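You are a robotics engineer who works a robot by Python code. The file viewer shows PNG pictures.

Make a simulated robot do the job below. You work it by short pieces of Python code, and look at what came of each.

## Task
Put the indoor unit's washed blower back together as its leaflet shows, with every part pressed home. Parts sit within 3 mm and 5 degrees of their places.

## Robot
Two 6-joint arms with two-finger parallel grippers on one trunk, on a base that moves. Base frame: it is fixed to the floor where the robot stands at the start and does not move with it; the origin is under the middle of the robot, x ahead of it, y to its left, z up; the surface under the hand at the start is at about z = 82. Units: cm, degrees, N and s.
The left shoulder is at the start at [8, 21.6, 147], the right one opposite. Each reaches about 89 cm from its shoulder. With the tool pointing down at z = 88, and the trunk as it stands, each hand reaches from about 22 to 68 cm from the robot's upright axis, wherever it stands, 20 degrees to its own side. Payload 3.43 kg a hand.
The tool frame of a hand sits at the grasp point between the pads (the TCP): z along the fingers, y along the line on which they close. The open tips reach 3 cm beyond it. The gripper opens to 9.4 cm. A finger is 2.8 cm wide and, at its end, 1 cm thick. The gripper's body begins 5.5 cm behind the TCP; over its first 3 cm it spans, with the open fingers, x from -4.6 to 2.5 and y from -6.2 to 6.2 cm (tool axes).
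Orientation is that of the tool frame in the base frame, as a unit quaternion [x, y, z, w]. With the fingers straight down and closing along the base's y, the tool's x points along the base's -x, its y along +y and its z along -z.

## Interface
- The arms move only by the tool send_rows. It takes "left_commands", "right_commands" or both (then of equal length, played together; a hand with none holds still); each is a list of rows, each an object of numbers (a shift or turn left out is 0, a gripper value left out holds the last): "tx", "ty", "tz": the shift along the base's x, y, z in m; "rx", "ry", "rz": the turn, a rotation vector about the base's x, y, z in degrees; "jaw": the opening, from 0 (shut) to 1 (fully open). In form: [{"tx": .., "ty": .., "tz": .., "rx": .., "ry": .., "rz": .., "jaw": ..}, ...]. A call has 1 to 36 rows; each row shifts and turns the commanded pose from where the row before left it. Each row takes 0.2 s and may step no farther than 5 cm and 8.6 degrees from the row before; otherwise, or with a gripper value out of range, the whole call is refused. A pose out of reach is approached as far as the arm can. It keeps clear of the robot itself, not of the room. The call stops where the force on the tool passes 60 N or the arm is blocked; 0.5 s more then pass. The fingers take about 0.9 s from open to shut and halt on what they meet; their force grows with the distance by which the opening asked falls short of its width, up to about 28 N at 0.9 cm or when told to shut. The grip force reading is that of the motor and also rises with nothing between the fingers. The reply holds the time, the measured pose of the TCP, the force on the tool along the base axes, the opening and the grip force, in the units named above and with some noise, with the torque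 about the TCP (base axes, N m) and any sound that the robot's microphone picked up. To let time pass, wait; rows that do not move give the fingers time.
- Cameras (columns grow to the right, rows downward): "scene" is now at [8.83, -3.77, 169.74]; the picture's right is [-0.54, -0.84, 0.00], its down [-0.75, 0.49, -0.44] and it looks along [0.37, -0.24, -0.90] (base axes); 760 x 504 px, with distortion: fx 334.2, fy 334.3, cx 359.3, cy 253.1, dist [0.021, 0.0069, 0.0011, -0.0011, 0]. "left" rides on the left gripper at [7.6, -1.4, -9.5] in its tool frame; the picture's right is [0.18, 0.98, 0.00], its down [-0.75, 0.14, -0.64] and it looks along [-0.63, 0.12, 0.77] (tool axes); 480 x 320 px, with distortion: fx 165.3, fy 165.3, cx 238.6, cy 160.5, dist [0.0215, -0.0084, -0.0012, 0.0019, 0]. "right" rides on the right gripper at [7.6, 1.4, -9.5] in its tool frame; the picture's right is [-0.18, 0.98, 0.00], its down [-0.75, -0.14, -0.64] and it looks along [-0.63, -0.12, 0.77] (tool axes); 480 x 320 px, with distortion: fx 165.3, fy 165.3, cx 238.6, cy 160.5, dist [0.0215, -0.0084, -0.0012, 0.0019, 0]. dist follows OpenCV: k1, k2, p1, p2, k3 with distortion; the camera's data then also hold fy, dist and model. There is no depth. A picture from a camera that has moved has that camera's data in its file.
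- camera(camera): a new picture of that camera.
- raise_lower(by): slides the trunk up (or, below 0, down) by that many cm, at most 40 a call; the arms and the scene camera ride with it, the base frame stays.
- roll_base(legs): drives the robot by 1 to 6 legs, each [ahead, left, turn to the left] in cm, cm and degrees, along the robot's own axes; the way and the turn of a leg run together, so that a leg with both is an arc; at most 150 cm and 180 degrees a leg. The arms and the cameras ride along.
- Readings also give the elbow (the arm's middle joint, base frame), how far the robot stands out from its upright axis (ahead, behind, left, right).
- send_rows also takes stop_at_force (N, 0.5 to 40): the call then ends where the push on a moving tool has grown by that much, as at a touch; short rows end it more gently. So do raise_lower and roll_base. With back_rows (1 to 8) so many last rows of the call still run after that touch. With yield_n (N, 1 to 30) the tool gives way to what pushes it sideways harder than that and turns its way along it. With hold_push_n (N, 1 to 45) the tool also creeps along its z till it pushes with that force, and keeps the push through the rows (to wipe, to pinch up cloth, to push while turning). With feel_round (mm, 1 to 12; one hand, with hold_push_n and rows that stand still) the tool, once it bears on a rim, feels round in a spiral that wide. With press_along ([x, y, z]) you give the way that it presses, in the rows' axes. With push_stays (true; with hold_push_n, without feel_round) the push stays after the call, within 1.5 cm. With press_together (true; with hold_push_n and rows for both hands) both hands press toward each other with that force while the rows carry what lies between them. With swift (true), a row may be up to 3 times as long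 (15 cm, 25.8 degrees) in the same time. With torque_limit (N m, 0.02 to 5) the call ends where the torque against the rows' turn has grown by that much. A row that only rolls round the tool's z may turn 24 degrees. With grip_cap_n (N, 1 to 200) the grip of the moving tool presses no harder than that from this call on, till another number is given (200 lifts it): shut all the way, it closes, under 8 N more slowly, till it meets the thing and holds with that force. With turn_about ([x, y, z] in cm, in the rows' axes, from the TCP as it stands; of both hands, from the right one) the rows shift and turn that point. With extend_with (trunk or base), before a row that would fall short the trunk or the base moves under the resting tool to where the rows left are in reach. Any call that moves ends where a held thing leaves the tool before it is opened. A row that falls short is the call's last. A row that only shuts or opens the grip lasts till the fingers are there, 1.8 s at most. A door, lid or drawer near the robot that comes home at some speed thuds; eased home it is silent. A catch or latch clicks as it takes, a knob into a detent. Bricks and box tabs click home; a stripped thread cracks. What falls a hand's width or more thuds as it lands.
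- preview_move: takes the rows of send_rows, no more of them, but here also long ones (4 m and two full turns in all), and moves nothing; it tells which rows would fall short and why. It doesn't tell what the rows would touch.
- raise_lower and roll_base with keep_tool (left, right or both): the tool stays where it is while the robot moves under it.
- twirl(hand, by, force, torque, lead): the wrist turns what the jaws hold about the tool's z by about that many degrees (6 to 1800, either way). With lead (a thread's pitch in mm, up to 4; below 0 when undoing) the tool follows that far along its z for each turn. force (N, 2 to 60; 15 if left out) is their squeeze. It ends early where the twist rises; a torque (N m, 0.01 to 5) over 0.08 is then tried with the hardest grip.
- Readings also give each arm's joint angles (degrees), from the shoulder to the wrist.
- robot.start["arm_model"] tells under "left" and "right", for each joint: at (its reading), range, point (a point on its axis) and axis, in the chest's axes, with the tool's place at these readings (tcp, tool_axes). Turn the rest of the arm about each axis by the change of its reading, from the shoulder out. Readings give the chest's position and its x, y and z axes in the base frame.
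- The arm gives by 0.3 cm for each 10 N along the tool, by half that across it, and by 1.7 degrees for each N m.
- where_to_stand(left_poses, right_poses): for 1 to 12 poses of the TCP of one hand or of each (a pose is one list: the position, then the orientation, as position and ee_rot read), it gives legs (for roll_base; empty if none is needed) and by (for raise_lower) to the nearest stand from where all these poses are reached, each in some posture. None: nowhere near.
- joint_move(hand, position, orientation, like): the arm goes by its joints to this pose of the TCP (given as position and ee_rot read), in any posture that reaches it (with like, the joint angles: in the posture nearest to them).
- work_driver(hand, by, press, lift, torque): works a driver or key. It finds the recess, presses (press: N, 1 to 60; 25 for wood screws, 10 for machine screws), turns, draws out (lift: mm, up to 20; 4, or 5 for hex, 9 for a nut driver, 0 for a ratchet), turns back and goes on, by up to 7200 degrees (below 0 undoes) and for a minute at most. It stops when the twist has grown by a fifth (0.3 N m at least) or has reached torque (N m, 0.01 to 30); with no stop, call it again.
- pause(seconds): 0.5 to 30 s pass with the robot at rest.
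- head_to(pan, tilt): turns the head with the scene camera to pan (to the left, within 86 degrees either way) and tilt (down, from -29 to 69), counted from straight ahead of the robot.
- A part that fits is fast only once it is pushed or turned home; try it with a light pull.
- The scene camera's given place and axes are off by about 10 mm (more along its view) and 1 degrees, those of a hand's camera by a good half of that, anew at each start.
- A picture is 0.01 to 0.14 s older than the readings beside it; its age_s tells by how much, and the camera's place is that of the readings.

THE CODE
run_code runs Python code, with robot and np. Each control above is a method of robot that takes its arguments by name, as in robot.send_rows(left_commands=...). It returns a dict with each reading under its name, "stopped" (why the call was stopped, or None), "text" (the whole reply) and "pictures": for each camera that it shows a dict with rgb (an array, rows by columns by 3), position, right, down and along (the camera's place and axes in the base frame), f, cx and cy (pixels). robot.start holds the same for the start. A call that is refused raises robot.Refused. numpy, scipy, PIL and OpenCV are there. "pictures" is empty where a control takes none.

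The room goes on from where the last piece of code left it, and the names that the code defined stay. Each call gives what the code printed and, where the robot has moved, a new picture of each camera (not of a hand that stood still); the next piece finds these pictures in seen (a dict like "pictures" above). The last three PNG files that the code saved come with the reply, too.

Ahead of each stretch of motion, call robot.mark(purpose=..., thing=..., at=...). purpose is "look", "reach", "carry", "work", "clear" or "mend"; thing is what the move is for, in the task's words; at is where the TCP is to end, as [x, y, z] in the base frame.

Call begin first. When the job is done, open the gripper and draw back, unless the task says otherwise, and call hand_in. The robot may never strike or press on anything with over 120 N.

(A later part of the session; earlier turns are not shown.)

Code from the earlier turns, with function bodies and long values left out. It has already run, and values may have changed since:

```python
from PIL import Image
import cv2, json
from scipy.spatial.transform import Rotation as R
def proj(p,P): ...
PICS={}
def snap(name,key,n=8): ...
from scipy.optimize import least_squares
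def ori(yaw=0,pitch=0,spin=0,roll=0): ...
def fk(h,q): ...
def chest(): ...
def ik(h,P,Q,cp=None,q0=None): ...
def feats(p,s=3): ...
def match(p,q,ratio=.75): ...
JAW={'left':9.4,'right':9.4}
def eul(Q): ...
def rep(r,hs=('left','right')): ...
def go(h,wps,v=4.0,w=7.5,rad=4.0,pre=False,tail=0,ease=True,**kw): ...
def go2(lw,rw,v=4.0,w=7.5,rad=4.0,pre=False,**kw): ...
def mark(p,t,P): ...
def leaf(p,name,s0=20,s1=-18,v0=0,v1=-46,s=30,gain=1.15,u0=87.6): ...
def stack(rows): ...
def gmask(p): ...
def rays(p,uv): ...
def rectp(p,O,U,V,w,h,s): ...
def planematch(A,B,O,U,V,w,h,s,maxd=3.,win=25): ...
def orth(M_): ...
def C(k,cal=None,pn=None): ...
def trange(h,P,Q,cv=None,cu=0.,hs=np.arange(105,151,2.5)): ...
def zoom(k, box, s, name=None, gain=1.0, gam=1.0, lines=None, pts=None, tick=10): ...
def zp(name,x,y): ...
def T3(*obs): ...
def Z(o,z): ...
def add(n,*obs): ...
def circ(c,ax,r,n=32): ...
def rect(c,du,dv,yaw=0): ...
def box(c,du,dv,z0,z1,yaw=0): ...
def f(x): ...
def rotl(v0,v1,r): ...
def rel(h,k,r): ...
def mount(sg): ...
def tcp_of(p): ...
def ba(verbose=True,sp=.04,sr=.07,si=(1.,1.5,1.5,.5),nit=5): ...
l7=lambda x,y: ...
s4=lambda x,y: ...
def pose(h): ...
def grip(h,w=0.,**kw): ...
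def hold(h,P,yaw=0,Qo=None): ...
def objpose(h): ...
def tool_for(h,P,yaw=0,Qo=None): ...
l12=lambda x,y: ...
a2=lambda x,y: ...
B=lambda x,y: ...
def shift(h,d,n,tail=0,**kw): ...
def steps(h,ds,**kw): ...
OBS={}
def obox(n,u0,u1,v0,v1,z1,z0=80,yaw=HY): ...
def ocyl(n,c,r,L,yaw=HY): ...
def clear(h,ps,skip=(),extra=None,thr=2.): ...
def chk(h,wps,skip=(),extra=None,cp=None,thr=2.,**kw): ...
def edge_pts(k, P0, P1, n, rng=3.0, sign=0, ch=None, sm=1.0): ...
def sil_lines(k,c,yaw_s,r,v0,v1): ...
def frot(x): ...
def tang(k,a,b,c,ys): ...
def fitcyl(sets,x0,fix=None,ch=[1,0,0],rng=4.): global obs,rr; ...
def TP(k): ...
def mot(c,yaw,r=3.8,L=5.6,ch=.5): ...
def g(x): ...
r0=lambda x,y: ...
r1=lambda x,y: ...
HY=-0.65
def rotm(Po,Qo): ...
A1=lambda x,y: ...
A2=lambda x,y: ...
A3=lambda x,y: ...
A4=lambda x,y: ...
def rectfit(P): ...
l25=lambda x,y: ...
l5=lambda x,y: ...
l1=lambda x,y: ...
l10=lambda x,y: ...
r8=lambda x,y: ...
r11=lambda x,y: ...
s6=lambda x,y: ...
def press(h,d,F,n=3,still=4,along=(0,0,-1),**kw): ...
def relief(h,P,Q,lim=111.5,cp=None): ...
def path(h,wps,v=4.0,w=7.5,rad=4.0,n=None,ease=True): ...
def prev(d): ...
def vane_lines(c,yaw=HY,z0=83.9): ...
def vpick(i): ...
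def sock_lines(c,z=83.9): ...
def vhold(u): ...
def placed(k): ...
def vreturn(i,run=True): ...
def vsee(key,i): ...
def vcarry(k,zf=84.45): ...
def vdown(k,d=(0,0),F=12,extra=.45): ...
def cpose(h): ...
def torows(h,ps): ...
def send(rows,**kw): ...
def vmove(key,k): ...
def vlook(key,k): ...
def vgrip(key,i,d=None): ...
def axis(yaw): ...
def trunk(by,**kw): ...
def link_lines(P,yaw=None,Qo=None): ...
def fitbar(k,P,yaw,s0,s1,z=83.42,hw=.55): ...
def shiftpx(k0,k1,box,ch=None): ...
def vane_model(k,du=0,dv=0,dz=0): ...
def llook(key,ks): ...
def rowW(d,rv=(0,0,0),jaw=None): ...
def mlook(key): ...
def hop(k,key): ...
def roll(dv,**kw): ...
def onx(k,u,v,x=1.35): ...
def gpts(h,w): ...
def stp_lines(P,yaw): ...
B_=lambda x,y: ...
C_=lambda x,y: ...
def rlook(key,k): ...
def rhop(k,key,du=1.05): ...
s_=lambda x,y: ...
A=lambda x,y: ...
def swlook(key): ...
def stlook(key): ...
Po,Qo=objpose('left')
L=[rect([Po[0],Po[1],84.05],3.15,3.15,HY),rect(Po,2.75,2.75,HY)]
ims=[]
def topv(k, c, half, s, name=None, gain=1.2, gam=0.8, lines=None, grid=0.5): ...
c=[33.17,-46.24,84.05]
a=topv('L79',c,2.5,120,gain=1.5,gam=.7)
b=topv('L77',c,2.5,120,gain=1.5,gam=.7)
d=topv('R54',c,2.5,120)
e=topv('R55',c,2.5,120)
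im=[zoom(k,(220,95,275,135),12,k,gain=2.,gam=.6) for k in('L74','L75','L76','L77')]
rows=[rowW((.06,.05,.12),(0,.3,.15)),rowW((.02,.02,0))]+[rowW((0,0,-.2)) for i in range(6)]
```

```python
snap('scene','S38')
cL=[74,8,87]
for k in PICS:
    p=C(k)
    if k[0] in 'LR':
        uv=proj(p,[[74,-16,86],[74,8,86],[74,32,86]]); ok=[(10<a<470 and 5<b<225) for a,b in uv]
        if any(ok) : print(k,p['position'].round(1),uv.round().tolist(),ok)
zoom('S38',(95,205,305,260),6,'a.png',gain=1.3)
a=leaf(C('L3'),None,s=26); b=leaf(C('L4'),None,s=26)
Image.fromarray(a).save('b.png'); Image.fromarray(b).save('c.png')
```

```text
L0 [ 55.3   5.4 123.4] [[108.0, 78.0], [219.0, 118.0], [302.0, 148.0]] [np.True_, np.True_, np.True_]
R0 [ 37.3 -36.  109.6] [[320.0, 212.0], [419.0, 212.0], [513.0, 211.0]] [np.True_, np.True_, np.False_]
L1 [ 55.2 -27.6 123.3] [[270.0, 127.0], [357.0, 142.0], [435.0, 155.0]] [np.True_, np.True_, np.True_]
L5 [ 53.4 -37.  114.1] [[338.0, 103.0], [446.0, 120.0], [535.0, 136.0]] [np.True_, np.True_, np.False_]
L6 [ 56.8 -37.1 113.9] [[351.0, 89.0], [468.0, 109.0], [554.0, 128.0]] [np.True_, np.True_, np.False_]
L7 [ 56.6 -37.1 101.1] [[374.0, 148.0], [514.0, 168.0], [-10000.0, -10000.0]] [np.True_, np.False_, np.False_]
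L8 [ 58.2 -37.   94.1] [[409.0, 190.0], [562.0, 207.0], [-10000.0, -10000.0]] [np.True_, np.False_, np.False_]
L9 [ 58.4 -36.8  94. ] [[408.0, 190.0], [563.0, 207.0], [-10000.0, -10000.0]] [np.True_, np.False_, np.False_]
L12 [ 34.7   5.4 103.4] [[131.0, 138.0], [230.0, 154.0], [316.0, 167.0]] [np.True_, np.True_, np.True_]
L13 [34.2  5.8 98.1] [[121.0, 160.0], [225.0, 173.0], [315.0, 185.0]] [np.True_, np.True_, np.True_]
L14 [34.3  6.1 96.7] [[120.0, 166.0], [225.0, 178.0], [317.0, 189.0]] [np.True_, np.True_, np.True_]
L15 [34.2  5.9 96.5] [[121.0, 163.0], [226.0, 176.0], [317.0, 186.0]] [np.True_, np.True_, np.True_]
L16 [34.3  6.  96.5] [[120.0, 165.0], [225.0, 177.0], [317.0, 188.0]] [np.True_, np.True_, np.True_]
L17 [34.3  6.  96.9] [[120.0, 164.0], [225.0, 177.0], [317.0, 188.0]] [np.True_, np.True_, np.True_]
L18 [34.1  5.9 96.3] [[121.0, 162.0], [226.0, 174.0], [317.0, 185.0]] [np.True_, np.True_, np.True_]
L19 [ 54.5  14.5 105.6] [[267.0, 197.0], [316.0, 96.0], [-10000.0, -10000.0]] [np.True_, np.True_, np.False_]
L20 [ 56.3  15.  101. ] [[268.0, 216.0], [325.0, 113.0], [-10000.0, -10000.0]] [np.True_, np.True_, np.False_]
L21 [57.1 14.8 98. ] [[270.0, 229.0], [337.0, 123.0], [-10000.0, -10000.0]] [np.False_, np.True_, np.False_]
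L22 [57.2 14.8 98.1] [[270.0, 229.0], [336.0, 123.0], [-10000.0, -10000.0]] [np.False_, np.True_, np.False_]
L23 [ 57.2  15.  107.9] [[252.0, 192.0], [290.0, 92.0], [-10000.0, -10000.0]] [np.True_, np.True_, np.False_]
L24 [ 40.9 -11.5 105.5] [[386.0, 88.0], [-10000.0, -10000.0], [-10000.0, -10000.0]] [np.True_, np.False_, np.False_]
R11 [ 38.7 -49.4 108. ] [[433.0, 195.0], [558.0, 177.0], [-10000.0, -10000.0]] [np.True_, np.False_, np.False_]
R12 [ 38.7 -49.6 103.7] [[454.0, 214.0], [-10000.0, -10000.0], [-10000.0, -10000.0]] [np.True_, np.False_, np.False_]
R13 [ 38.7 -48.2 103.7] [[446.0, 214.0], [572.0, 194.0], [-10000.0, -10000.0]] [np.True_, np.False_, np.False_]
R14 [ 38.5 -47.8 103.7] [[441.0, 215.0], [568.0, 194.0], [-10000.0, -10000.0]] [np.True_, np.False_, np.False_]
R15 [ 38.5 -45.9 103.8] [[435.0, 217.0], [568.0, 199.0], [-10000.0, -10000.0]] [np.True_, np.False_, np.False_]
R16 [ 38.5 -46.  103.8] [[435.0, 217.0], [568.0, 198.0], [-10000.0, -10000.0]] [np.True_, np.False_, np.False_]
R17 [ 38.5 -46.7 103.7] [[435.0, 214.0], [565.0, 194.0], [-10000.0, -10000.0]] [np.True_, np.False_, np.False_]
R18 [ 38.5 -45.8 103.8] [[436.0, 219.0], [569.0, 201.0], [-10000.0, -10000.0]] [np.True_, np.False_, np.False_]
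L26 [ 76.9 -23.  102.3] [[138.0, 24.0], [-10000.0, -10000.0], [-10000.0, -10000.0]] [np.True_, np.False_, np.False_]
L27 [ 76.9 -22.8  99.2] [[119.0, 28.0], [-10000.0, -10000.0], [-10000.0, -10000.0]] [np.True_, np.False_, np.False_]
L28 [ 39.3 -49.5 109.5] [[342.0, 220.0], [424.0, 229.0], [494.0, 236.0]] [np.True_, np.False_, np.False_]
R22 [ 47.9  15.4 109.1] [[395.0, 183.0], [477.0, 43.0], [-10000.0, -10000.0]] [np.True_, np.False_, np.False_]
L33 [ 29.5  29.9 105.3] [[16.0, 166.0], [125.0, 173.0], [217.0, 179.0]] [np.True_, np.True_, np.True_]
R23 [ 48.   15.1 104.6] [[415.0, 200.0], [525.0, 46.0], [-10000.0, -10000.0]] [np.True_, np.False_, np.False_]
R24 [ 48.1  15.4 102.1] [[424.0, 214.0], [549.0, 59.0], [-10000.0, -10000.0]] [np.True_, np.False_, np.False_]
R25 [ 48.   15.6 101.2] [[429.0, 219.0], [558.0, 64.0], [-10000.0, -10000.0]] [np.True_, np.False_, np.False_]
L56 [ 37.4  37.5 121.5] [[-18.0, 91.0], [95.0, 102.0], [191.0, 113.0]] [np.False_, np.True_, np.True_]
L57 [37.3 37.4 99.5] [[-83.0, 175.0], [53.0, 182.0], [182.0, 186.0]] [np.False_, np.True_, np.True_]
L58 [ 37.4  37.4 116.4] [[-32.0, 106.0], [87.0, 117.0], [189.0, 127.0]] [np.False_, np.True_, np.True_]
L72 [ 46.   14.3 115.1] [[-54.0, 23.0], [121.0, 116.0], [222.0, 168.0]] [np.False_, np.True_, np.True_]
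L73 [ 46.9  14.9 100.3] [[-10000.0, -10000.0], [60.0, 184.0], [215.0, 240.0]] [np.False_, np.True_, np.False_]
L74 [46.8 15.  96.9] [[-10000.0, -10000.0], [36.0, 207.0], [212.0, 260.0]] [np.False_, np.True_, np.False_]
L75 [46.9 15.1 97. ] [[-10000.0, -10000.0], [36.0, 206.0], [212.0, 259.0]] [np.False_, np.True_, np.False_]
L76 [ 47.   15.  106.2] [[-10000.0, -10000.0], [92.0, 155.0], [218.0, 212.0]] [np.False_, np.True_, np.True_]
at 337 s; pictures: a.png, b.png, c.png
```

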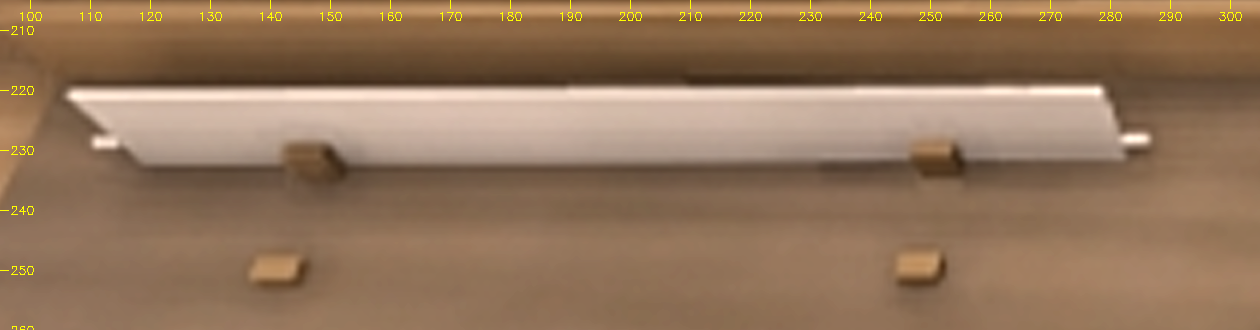

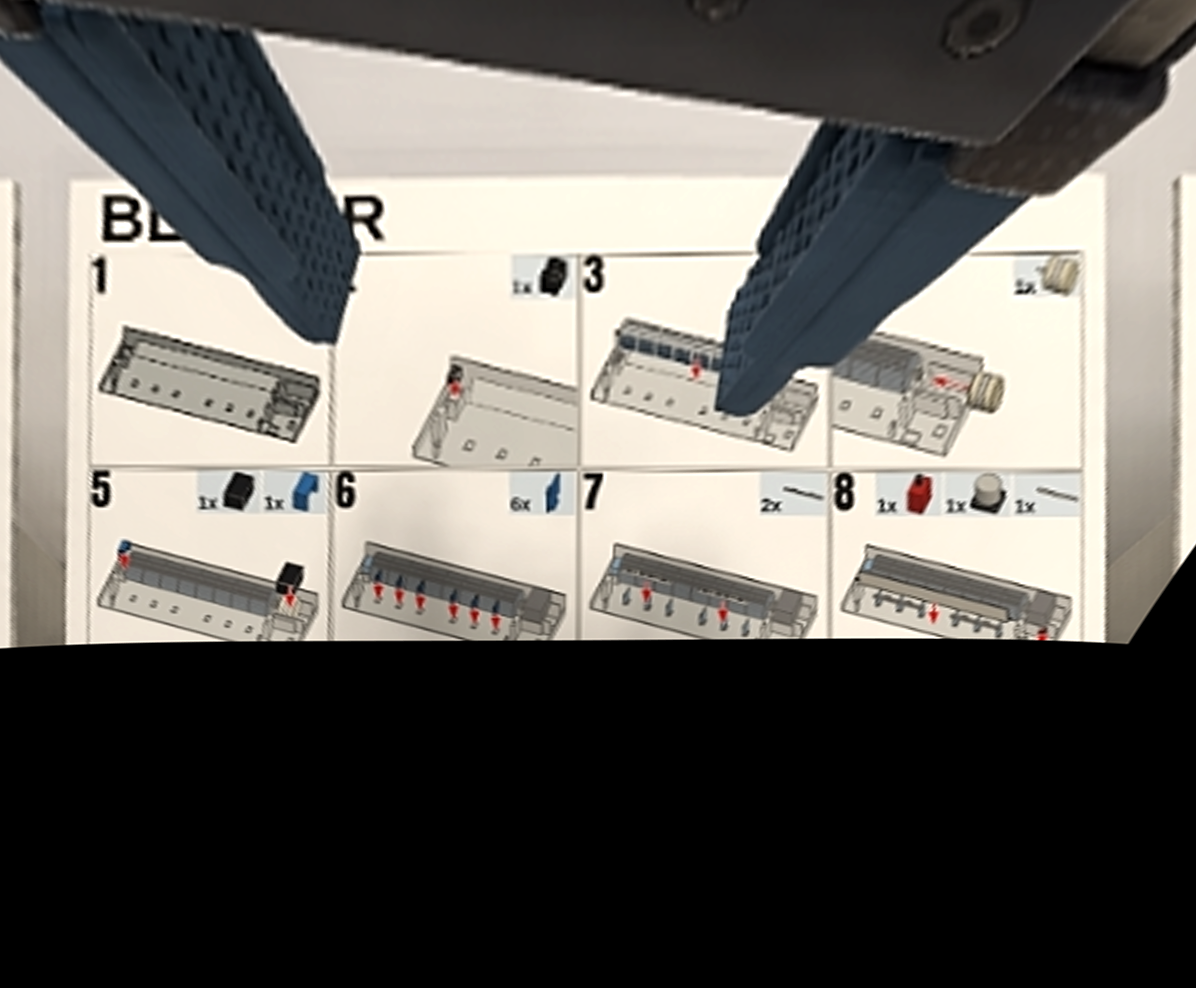

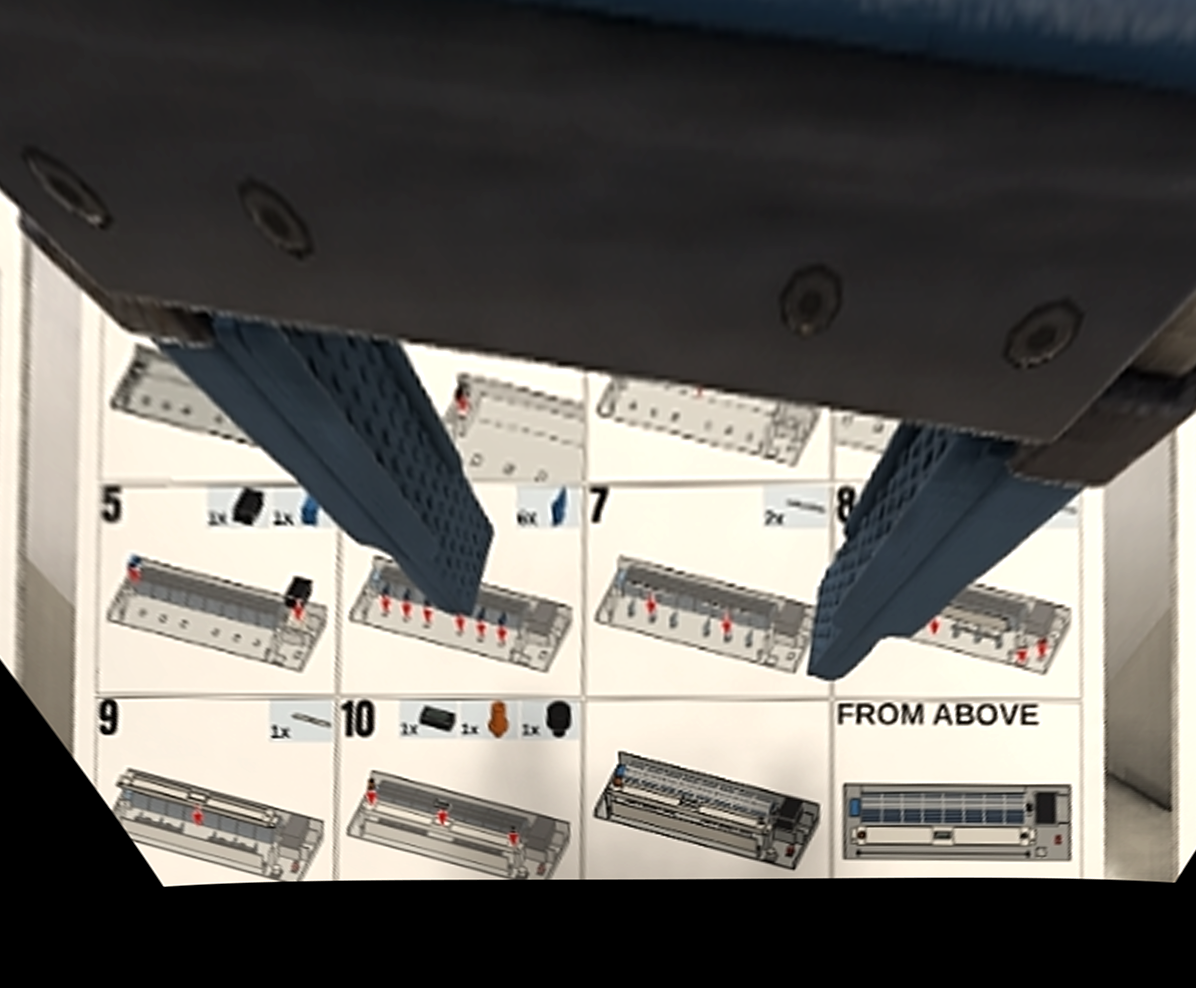

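```python
def around(k,P,hw,hh,s,name=None,**kw):
    uv=proj(C(k),P)[0]; return zoom(k,(uv[0]-hw,uv[1]-hh,uv[0]+hw,uv[1]+hh),s,name or k,**kw)
PRt=[73.5,-16,86]; PLf=[73.5,32,86]
ks=['L0','L1','L5','L6','L7','L8']
im=[around(k,PRt,25,25,8,'r'+k) for k in ks]
Image.fromarray(stack([im[:3],im[3:]])).save('a.png')
ks=['L0','L1','L12','L33','L56','L58']
im=[around(k,PLf,25,25,8,'l'+k) for k in ks]
Image.fromarray(stack([im[:3],im[3:]])).save('b.png')
ks=['L26','L27','L19','L23']
im=[zoom(k,(0,0,480,240),1.4,k,tick=40) for k in ks]
Image.fromarray(stack([im[:2],im[2:]])).save('c.png')
```

```text
at 337 s; pictures: a.png, b.png, c.png
```

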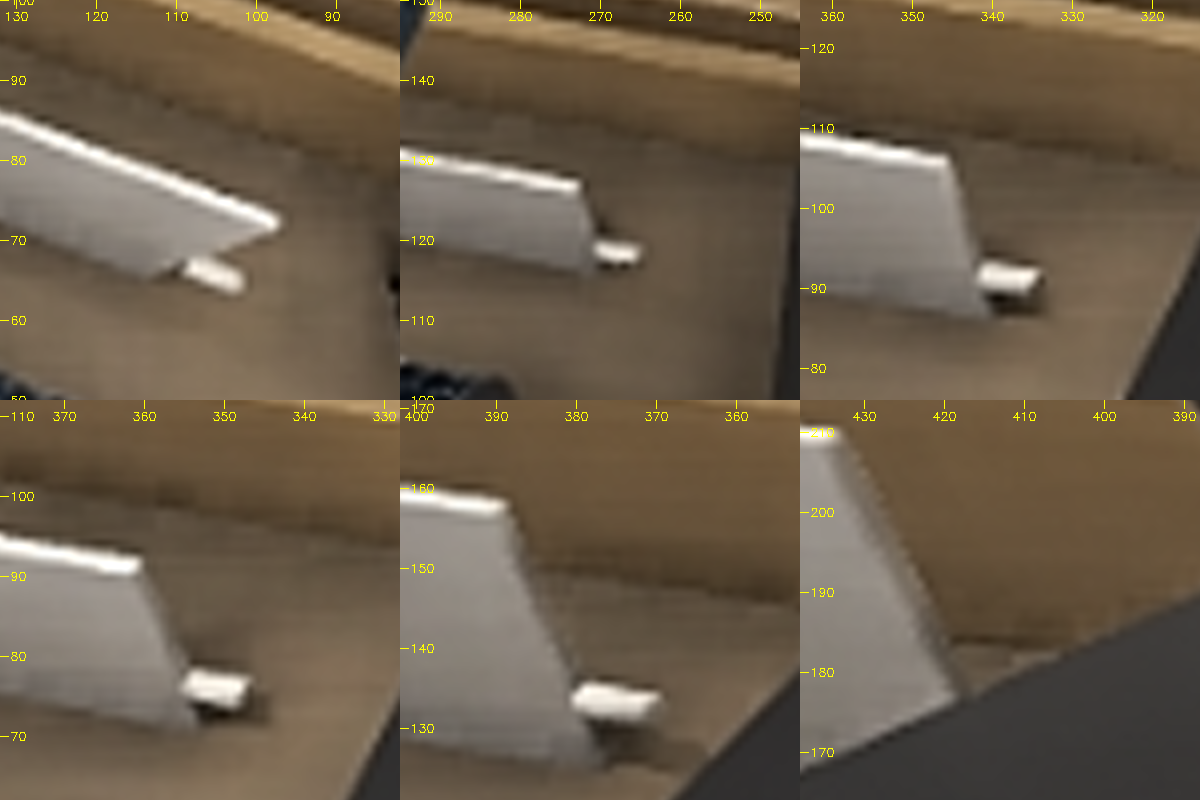

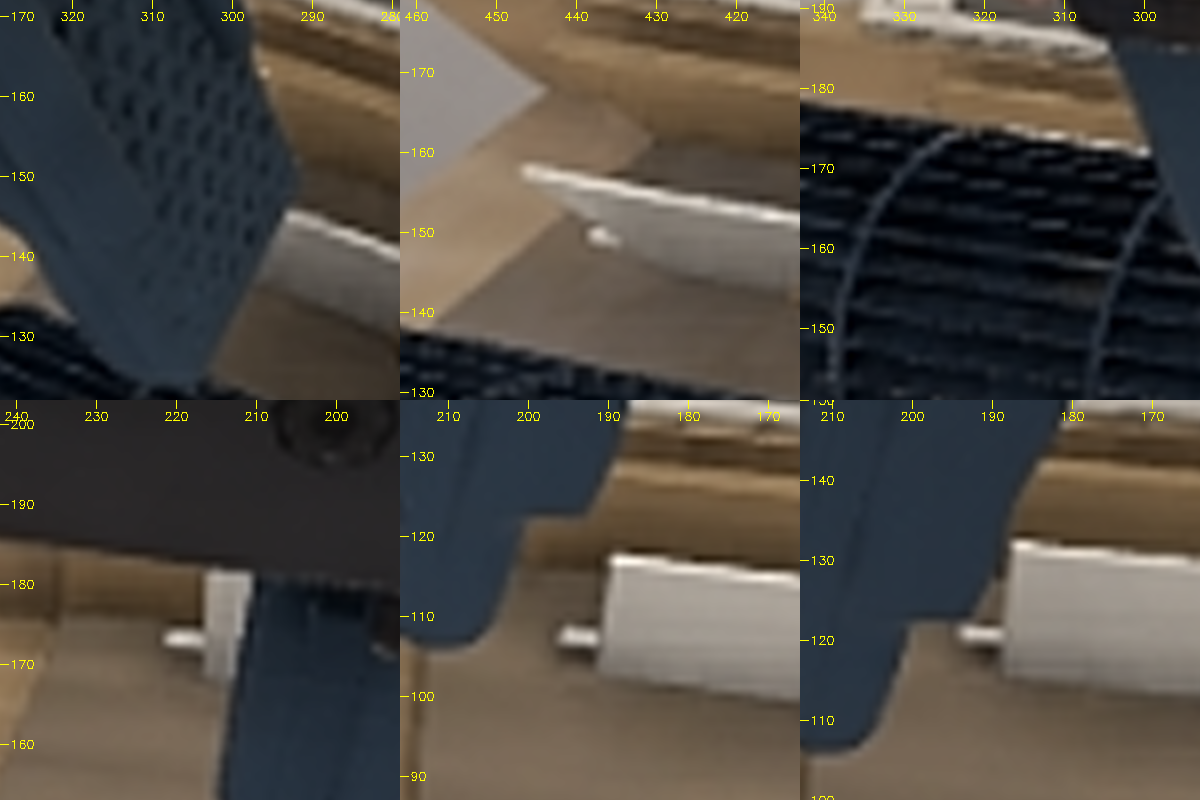

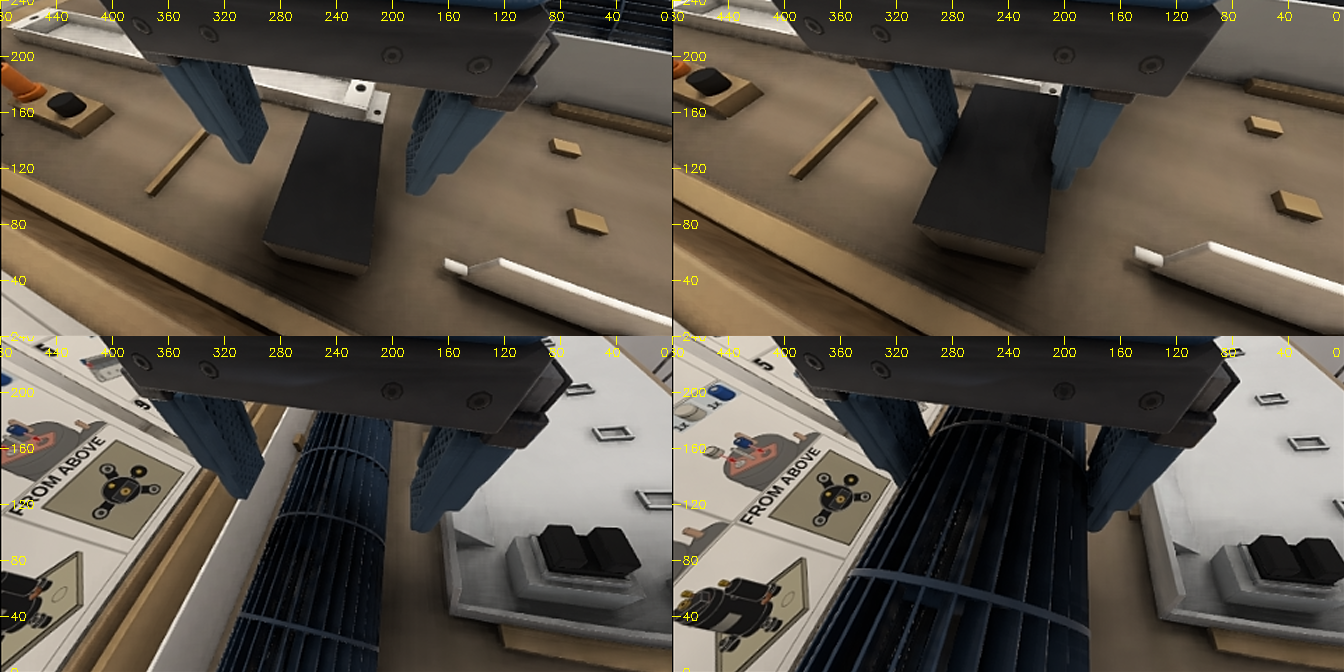

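```python
im=[around(k,[73.5,-15,86],40,28,7.5,'r'+k) for k in ('L26','L27')]
print('Rtop',T3(('L0',97.3,72.3),('L1',272.6,126.7),('L5',345.6,106),('L6',360.6,91.3),('L7',389,157.8),('L8',433.2,209.5)))
print('Rtip',T3(('L0',102,65),('L1',265,118.4),('L5',334,91),('L6',347,75.5),('L7',369.5,133)))
print('Rroot',T3(('L0',108.7,66.8),('L1',270.6,118.9),('L5',341.5,91.6),('L6',355,76.3),('L7',380.3,133.9)))
print('Rbot',T3(('L0',113.5,65.5),('L1',270.5,115.8),('L5',340,86.2),('L6',353.5,71),('L7',376.5,124.8)))
print('Ltop',T3(('L1',446.6,157.7),('L56',189.6,117.1),('L58',187.5,131.9)))
print('Ltip',T3(('L1',438.5,149.7),('L33',221.3,173.2),('L56',196,107.7),('L58',194,121)))
Image.fromarray(stack([im])).save('a.png')
for nm,F in (('left',[33.35,6.5,86]),('right',[32.8,-42.5,86])):
    out=[]
    for k in PICS:
        if k[0] in 'LR':
            p=C(k); uv=proj(p,F)[0]; d=np.linalg.norm(p['position']-F)
            if 10<uv[0]<470 and 5<uv[1]<200 and d<24: out.append((k,round(d,1)))
    print(nm,out)
```

```text
Rtop (array([ 72.47, -16.2 ,  88.61]), [[0.2, 0.4], [-0.2, 0.0], [-0.1, -0.1], [-0.0, -0.1], [0.3, -0.1], [0.9, 0.3]])
Rtip (array([ 72.47, -17.54,  84.77]), [[0.1, 0.2], [-0.2, -0.2], [0.0, -0.0], [0.0, 0.2], [0.3, -0.1]])
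Rroot (array([ 72.26, -16.21,  84.92]), [[0.2, 0.3], [-0.3, -0.3], [-0.0, -0.0], [0.3, 0.0], [0.2, 0.2]])
Rbot (array([ 72.25, -16.09,  83.3 ]), [[0.5, 0.1], [-0.7, -0.0], [0.1, 0.0], [-0.1, -0.1], [0.8, 0.4]])
Ltop (array([72.97, 31.87, 88.56]), [[0.1, 0.3], [-0.2, 0.0], [0.1, -0.3]])
Ltip (array([72.89, 33.19, 84.73]), [[-0.3, 0.1], [0.2, 0.6], [-0.4, -0.4], [0.3, -0.3]])
left [('R24', np.float64(23.6)), ('R25', np.float64(23.0)), ('L34', np.float64(16.9)), ('L35', np.float64(16.9)), ('L36', np.float64(15.1)), ('L37', np.float64(14.3)), ('L40', np.float64(19.0)), ('L41', np.float64(18.8)), ('L42', np.float64(18.5)), ('L59', np.float64(15.9)), ('L71', np.float64(18.8))]
right [('L54', np.float64(13.9)), ('L55', np.float64(13.0)), ('R41', np.float64(23.7)), ('R42', np.float64(22.6)), ('R45', np.float64(19.0)), ('R46', np.float64(18.9)), ('R47', np.float64(18.8)), ('R48', np.float64(18.8)), ('R49', np.float64(14.6)), ('R50', np.float64(14.8)), ('R51', np.float64(18.7)), ('R54', np.float64(14.9)), ('R55', np.float64(14.2)), ('L77', np.float64(15.2)), ('L78', np.float64(14.7)), ('L79', np.float64(14.7)), ('L80', np.float64(14.2))]
at 337 s; pictures: a.png
```

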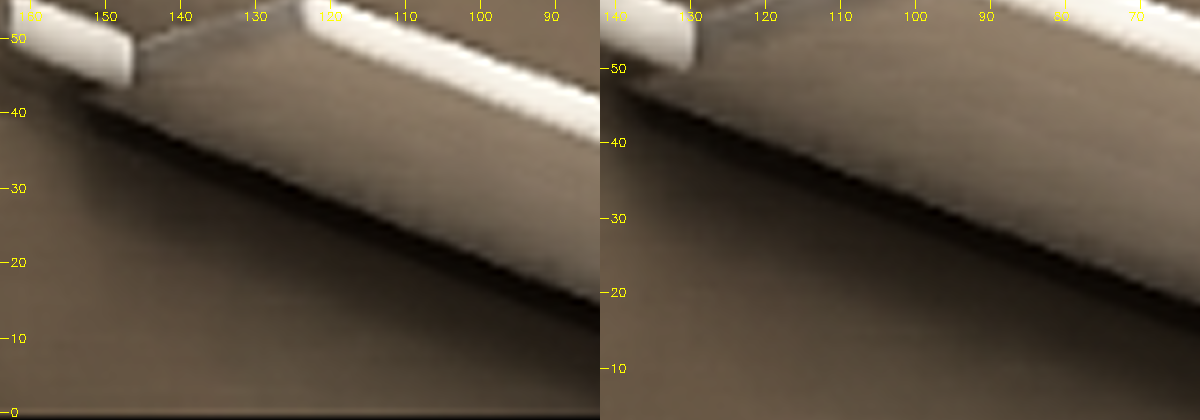

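```python
im=[zoom(k,b,8,'r'+k) for k,b in (('L26',(100,25,175,75)),('L27',(80,35,155,85)))]
Image.fromarray(stack([im])).save('a.png')
F=[33.35,6.5,85.5]
ks=['L34','L36','L37','L40','L59','L71']
im=[around(k,F,25,25,8,'l'+k,gain=1.1) for k in ks]
Image.fromarray(stack([im[:3],im[3:]])).save('b.png')
F=[32.8,-42.5,85.5]
ks=['L54','L55','R45','R49','R54','L80']
im=[around(k,F,25,25,8,'f'+k,gain=1.1) for k in ks]
Image.fromarray(stack([im[:3],im[3:]])).save('c.png')
for k in ['L34','L36','L37','L40','L59','L71','L54','L55','R45','R49','R54','L80']: print(k,C(k)['position'].round(2))
```

```text
L34 [28.73 17.25 98.14]
L36 [31.43 -0.46 99.3 ]
L37 [31.59  0.02 98.59]
L40 [31.66 -6.95 99.29]
L59 [ 36.81   8.81 101.3 ]
L71 [32.06 -7.1  98.87]
L54 [ 31.15 -39.01  99.37]
L55 [ 31.05 -39.04  98.45]
R45 [ 31.34 -28.72  99.02]
R49 [ 31.29 -36.13  99.09]
R54 [ 28.87 -49.88  98.36]
L80 [ 26.21 -47.89  97.39]
at 337 s; pictures: a.png, b.png, c.png
```

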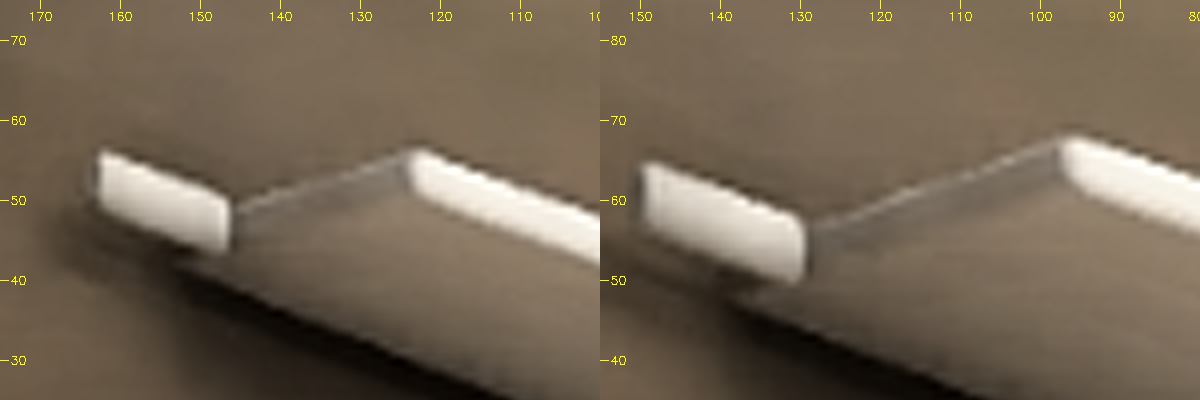

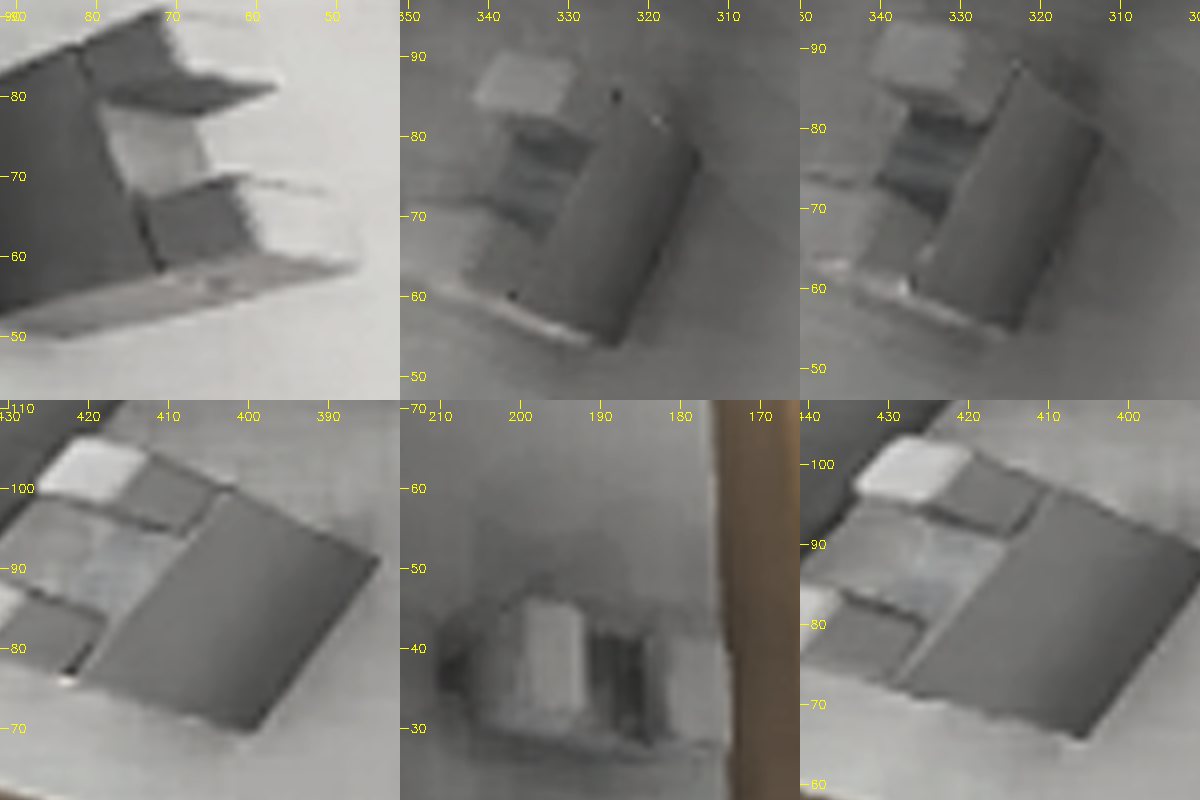

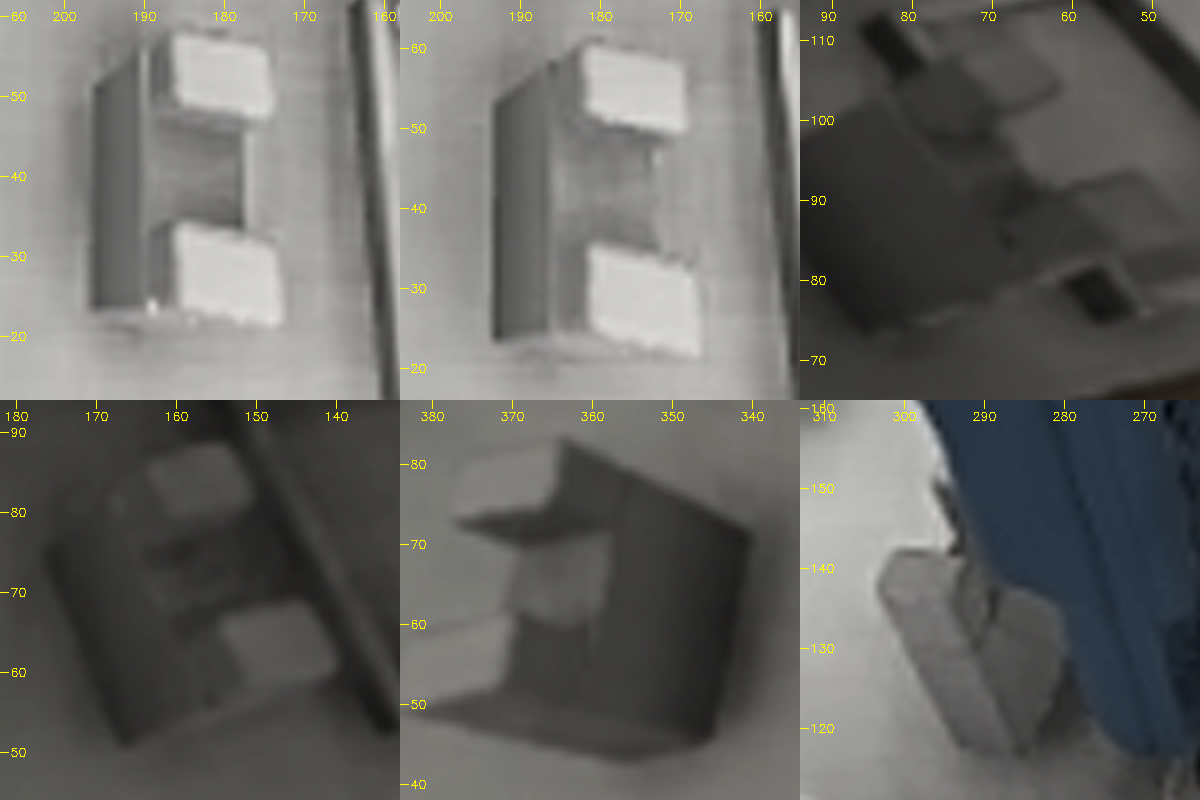

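```python
def forkpts(x):
    u0,v0,zt,g,wd,t,zs=x; Rz=R.from_euler('z',HY,degrees=True); D={}
    for nu,du in (('F',wd),('f',g),('n',-g),('N',-wd)):
        for nv,dv in (('l',t),('r',-t)):
            for nz,z in (('t',zt),('s',zs),('b',83.55)):
                D[nu+nv+nz]=np.array([u0,v0,0])+Rz.apply([du,dv,z])
    return D
OL=[('lL40',88,37,'Flt'),('lL40',147,52,'Frt'),('lL40',110,103,'frt'),('lL40',38,90,'flt'),('lL40',378,162,'Frb'),('lL40',250,332,'Nrb'),('lL40',232,87,'Frs'),('lL40',68,282,'Nrs'),
('lL71',108,37,'Flt'),('lL71',172,52,'Frt'),('lL71',130,103,'frt'),('lL71',57,88,'flt'),
('lL36',103,52,'Flt'),('lL36',175,60,'Frt'),('lL36',152,115,'frt'),('lL36',73,103,'flt'),('lL36',302,157,'Frb'),('lL36',212,347,'Nrb'),
('lL37',92,25,'Flt'),('lL37',167,35,'Frt'),('lL37',150,92,'frt'),('lL37',70,78,'flt'),('lL37',302,135,'Frb'),('lL37',218,330,'Nrb'),
('lL34',163,5,'Flt'),('lL34',192,75,'flt'),('lL34',278,88,'frt'),('lL34',235,175,'nlt'),('lL34',262,250,'Nlt'),('lL34',358,268,'Nrt'),('lL34',160,268,'Nls'),('lL34',80,47,'Fls'),
('lL59',123,200,'Frt'),('lL59',178,198,'frt'),('lL59',185,337,'flt'),('lL59',127,330,'Flt')]
OR=[('fL54',172,33,'Flt'),('fL54',268,38,'Frt'),('fL54',274,122,'frt'),('fL54',175,110,'flt'),('fL54',173,222,'nlt'),('fL54',277,240,'nrt'),('fL54',283,328,'Nrt'),('fL54',177,308,'Nlt'),('fL54',93,88,'Flb'),('fL54',90,310,'Nlb'),
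('fL55',182,45,'Flt'),('fL55',283,55,'Frt'),('fL55',286,135,'frt'),('fL55',185,120,'flt'),('fL55',188,243,'nlt'),('fL55',295,262,'nrt'),('fL55',300,358,'Nrt'),('fL55',190,335,'Nlt'),('fL55',93,103,'Flb'),('fL55',92,342,'Nlb')]
def ffit(O,x0,free):
    def f(y):
        x=np.array(x0,float); x[free]=y; D=forkpts(x); return np.concatenate([proj(C(zp(n,a,b)[0]),D[c])[0]-np.array(zp(n,a,b)[1:]) for n,a,b,c in O])
    s=least_squares(f,np.array(x0,float)[free],loss='soft_l1'); x=np.array(x0,float); x[free]=s.x
    ks=sorted(set(o[0] for o in O)); res=s.fun.reshape(-1,2)
    print(x.round(2),'rms',res.std().round(2),{k:res[[o[0]==k for o in O]].mean(0).round(1).tolist() for k in ks}); return x
FKL=ffit(OL,[33.35,6.5,86.5,.39,.89,.4,85.4],[0,1,2,3,4,5,6])
FKR=ffit(OR,[32.8,-42.5,FKL[2],.39,.89,.4,FKL[6]],[0,1,3,4,5])
print('span',FKL[:2]-FKR[:2],np.degrees(np.arctan2(FKL[0]-FKR[0],FKL[1]-FKR[1])))
print('Rtop',T3(('L0',97.3,72.3),('L1',272.6,126.7),('L5',345.6,106),('L6',360.6,91.3),('L7',389,157.8),zp('rL26',413,170),zp('rL27',462,157)))
print('Rtip',T3(('L0',102,65),('L1',265,118.4),('L5',334,91),('L6',347,75.5),('L7',369.5,133),zp('rL26',98,175),zp('rL27',42,190)))
for nm,a,b in (('rL26',(413,150),(415,190)),('rL27',(470,137),(470,180))): print('thick',Z(zp(nm,*a),88.6),Z(zp(nm,*b),88.6))
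for nm,a,b in (('rL26',(160,170),(160,228)),('rL27',(120,185),(120,255))): print('pin',Z(zp(nm,*a),84.75),Z(zp(nm,*b),84.75))
```

```text
[33.42  7.02 86.82  0.38  0.85  0.34 85.92] rms 1.47 {'lL34': [0.5, -0.6], 'lL36': [0.1, 1.7], 'lL37': [0.1, -1.0], 'lL40': [-0.8, 0.3], 'lL59': [-0.5, 3.6], 'lL71': [2.6, 0.7]}
[ 32.8  -42.39  86.82   0.36   0.87   0.36  85.92] rms 1.22 {'fL54': [-1.1, -1.4], 'fL55': [0.9, 1.1]}
span [ 0.61803863 49.41752968] 0.7165303363599307
Rtop (array([ 72.45, -16.17,  88.65]), [[0.2, 0.4], [-0.1, 0.1], [0.2, -0.0], [0.3, 0.0], [0.8, 0.1], [1.0, 0.3], [2.3, 0.4]])
Rtip (array([ 72.45, -17.51,  84.81]), [[0.1, 0.2], [-0.0, -0.2], [0.3, 0.0], [0.3, 0.3], [0.7, 0.0], [0.6, -0.2], [2.0, 0.2]])
thick [ 72.27 -16.07  88.6 ] [ 72.58 -16.08  88.6 ]
thick [ 72.25 -15.95  88.6 ] [ 72.55 -16.    88.6 ]
pin [ 72.12 -16.79  84.75] [ 72.68 -16.78  84.75]
pin [ 72.1  -16.65  84.75] [ 72.7  -16.67  84.75]
at 337 s; pictures: none, as the robot has not moved
```

```python
print(OBS.keys() if isinstance(OBS,dict) else OBS)
c=chest()[0]
for z in (101,102,103,104): print(z,ik('left',[72.7,-19.75,z],ori(-90.65)))
for tz in (131,132,133): print(tz,ik('left',[72.7,7.85,89.6],ori(-90.65),[c[0],-11,tz]),ik('left',[72.7,7.85,92.6],ori(-90.65),[c[0],-11,tz]))
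for tz in (143,145,147): print(tz,[ik('left',[33.1,-17.7,z],ori(-90.65),[c[0],-11,tz],[-50,0,0,100,0,-100,-40])[:2] for z in (91,95,98)])
```

```text
dict_keys(['table', 'back', 'postL', 'pegL', 'postR', 'pegR', 'wallL', 'wallR', 'bearing', 'mwF', 'mwB', 'fork', 'riser', 'pan', 'louver', 'rotor', 'hub', 'motor', 'cover', 'p0', 'p1', 'p2', 'p3', 'p4', 'p5', 'link2', 'link1', 'switch', 'forkR'])
101 (array([ -2.2,  49.3,   0. ,  47.2,  -0. , -96.6, -88.1]), 0.0, array([ 40.7, -18.3, 121.5]))
102 (array([ -2.2,  49.4,   0. ,  48.9,  -0. , -98.3, -88.1]), 0.0, array([ 40.8, -18.3, 121.6]))
103 (array([  -2.2,   49.5,    0. ,   50.5,   -0. , -100. ,  -88.1]), 0.0, array([ 40.8, -18.3, 121.6]))
104 (array([  -2.2,   49.7,    0. ,   52. ,   -0. , -101.6,  -88.1]), 0.0, array([ 40.9, -18.3, 121.7]))
131 (array([ -2.1,  49.3,   0. ,  47.2,  -0. , -96.5, -88.2]), 0.0, array([ 40.7,   9.2, 110.2])) (array([  -2.1,   49.6,    0. ,   51.9,   -0. , -101.6,  -88.2]), 0.0, array([ 40.9,   9.2, 110.4]))
132 (array([ -2.1,  49.4,   0. ,  45.3,  -0. , -94.6, -88.2]), 0.0, array([ 40.8,   9.2, 111.2])) (array([ -2.1,  49.5,   0. ,  50.5,  -0. , -99.9, -88.2]), 0.0, array([ 40.8,   9.2, 111.3]))
133 (array([ -2.1,  49.5,   0. ,  43.2,  -0. , -92.7, -88.2]), 0.0, array([ 40.8,   9.2, 112.3])) (array([ -2.1,  49.3,   0. ,  48.9,  -0. , -98.2, -88.2]), 0.0, array([ 40.8,   9.2, 112.2]))
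143 [(array([ -51.4,    0.9,    0. ,  104.1,   -0. , -105. ,  -38.9]), 0.0), (array([ -51.4,    2.2,    0. ,  109.9,   -0. , -112.2,  -38.9]), 0.0), (array([ -51.4,    2.5,    0. ,  114.3,   -0. , -115. ,  -38.9]), 0.8)]
145 [(array([ -51.4,    0.6,    0. ,  100.9,   -0. , -101.5,  -38.9]), 0.0), (array([ -51.4,    1.5,    0. ,  107.1,   -0. , -108.6,  -38.9]), 0.0), (array([ -51.4,    2.7,    0. ,  111.3,   -0. , -114. ,  -38.9]), 0.0)]
147 [(array([-51.4,   0.4,   0. ,  97.5,  -0. , -97.9, -38.9]), 0.0), (array([ -51.4,    0.9,    0. ,  104.1,   -0. , -105. ,  -38.9]), 0.0), (array([ -51.4,    1.8,    0. ,  108.5,   -0. , -110.4,  -38.9]), 0.0)]
at 337 s; pictures: none, as the robot has not moved
```

```python
obox('stepper',31.8,34.6,-47.5,-44.8,86.6); obox('forkL',32.5,34.3,6.6,7.4,86.8)
wps=[([33.15,-46.16,98.5],None,3.3),([72.7,-19.75,102.5],ori(-90.65),2.6)]
JAW['left']=3.3; chk('left',wps,v=[3,4.8],rad=4,skip=('stepper',))
JAW['left']=0
mark('clear','stepper motor',[33.15,-46.16,98.5])
r=grip('left',3.3)
mark('reach','louver',[72.7,-19.75,102.5])
r=go('left',wps,v=[3,4.8],rad=4)
```

```text
left 17 rows; short: [] end q [ -2.2  49.4   0.   49.7  -0.  -99.2 -88.1] clear {'postR': (0.62, 0, 'finger'), 'pegR': (1.82, 2, 'finger'), 'forkR': (0.51, 0, 'finger')}
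  meas-cmd left [-0.2   0.01  0.01] [-0.1 -0.2 -0.1]
t 337.6 stopped: None
  left [ 33.02 -46.11  87.71] ypr [-0.9 -0.1 -0.1] F [ 0.3 -0.3 -0.1] M [ 0.02  0.01 -0.02] w 3.26 gf 0.1 q [-52.2, 1.6, 0.0, 98.7, 0.0, -100.3, 51.8]
  >> left joints allow a turn about the tool's z of: [220.0, -120.0]
  meas-cmd left [-0.07  0.21  0.19] [-0.3  0.1 -0.1]
t 341.5 stopped: None
  left [ 72.63 -19.54 102.69] ypr [-90.8   0.3  -0.1] F [-0.2  0.3  0.9] M [0.   0.   0.02] w 2.64 gf 0.1 q [-1.8, 49.1, 0.0, 50.9, 0.3, -100.1, -88.5]
  >> left joints allow a turn about the tool's z of: [80.0, -260.0]
at 341 s; pictures: scene, left
```

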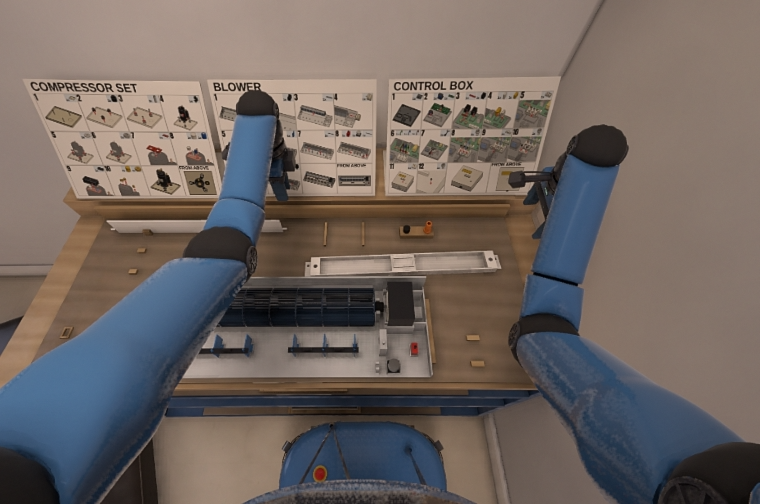

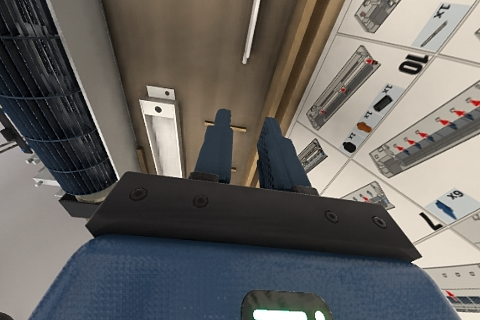

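```python
snap('left','L81',16); snap('scene','S39'); snap('right','R57')
a=leaf(C('L81'),None,s0=2,s1=-18,v0=-1,v1=-25,s=50); Image.fromarray(a).save('a.png')
zoom('L81',(120,0,290,180),6,'b.png',gain=1.0)
zoom('R57',(0,0,480,240),2.6,'c.png',tick=40)
```

```text
at 341 s; pictures: a.png, b.png, c.png
```

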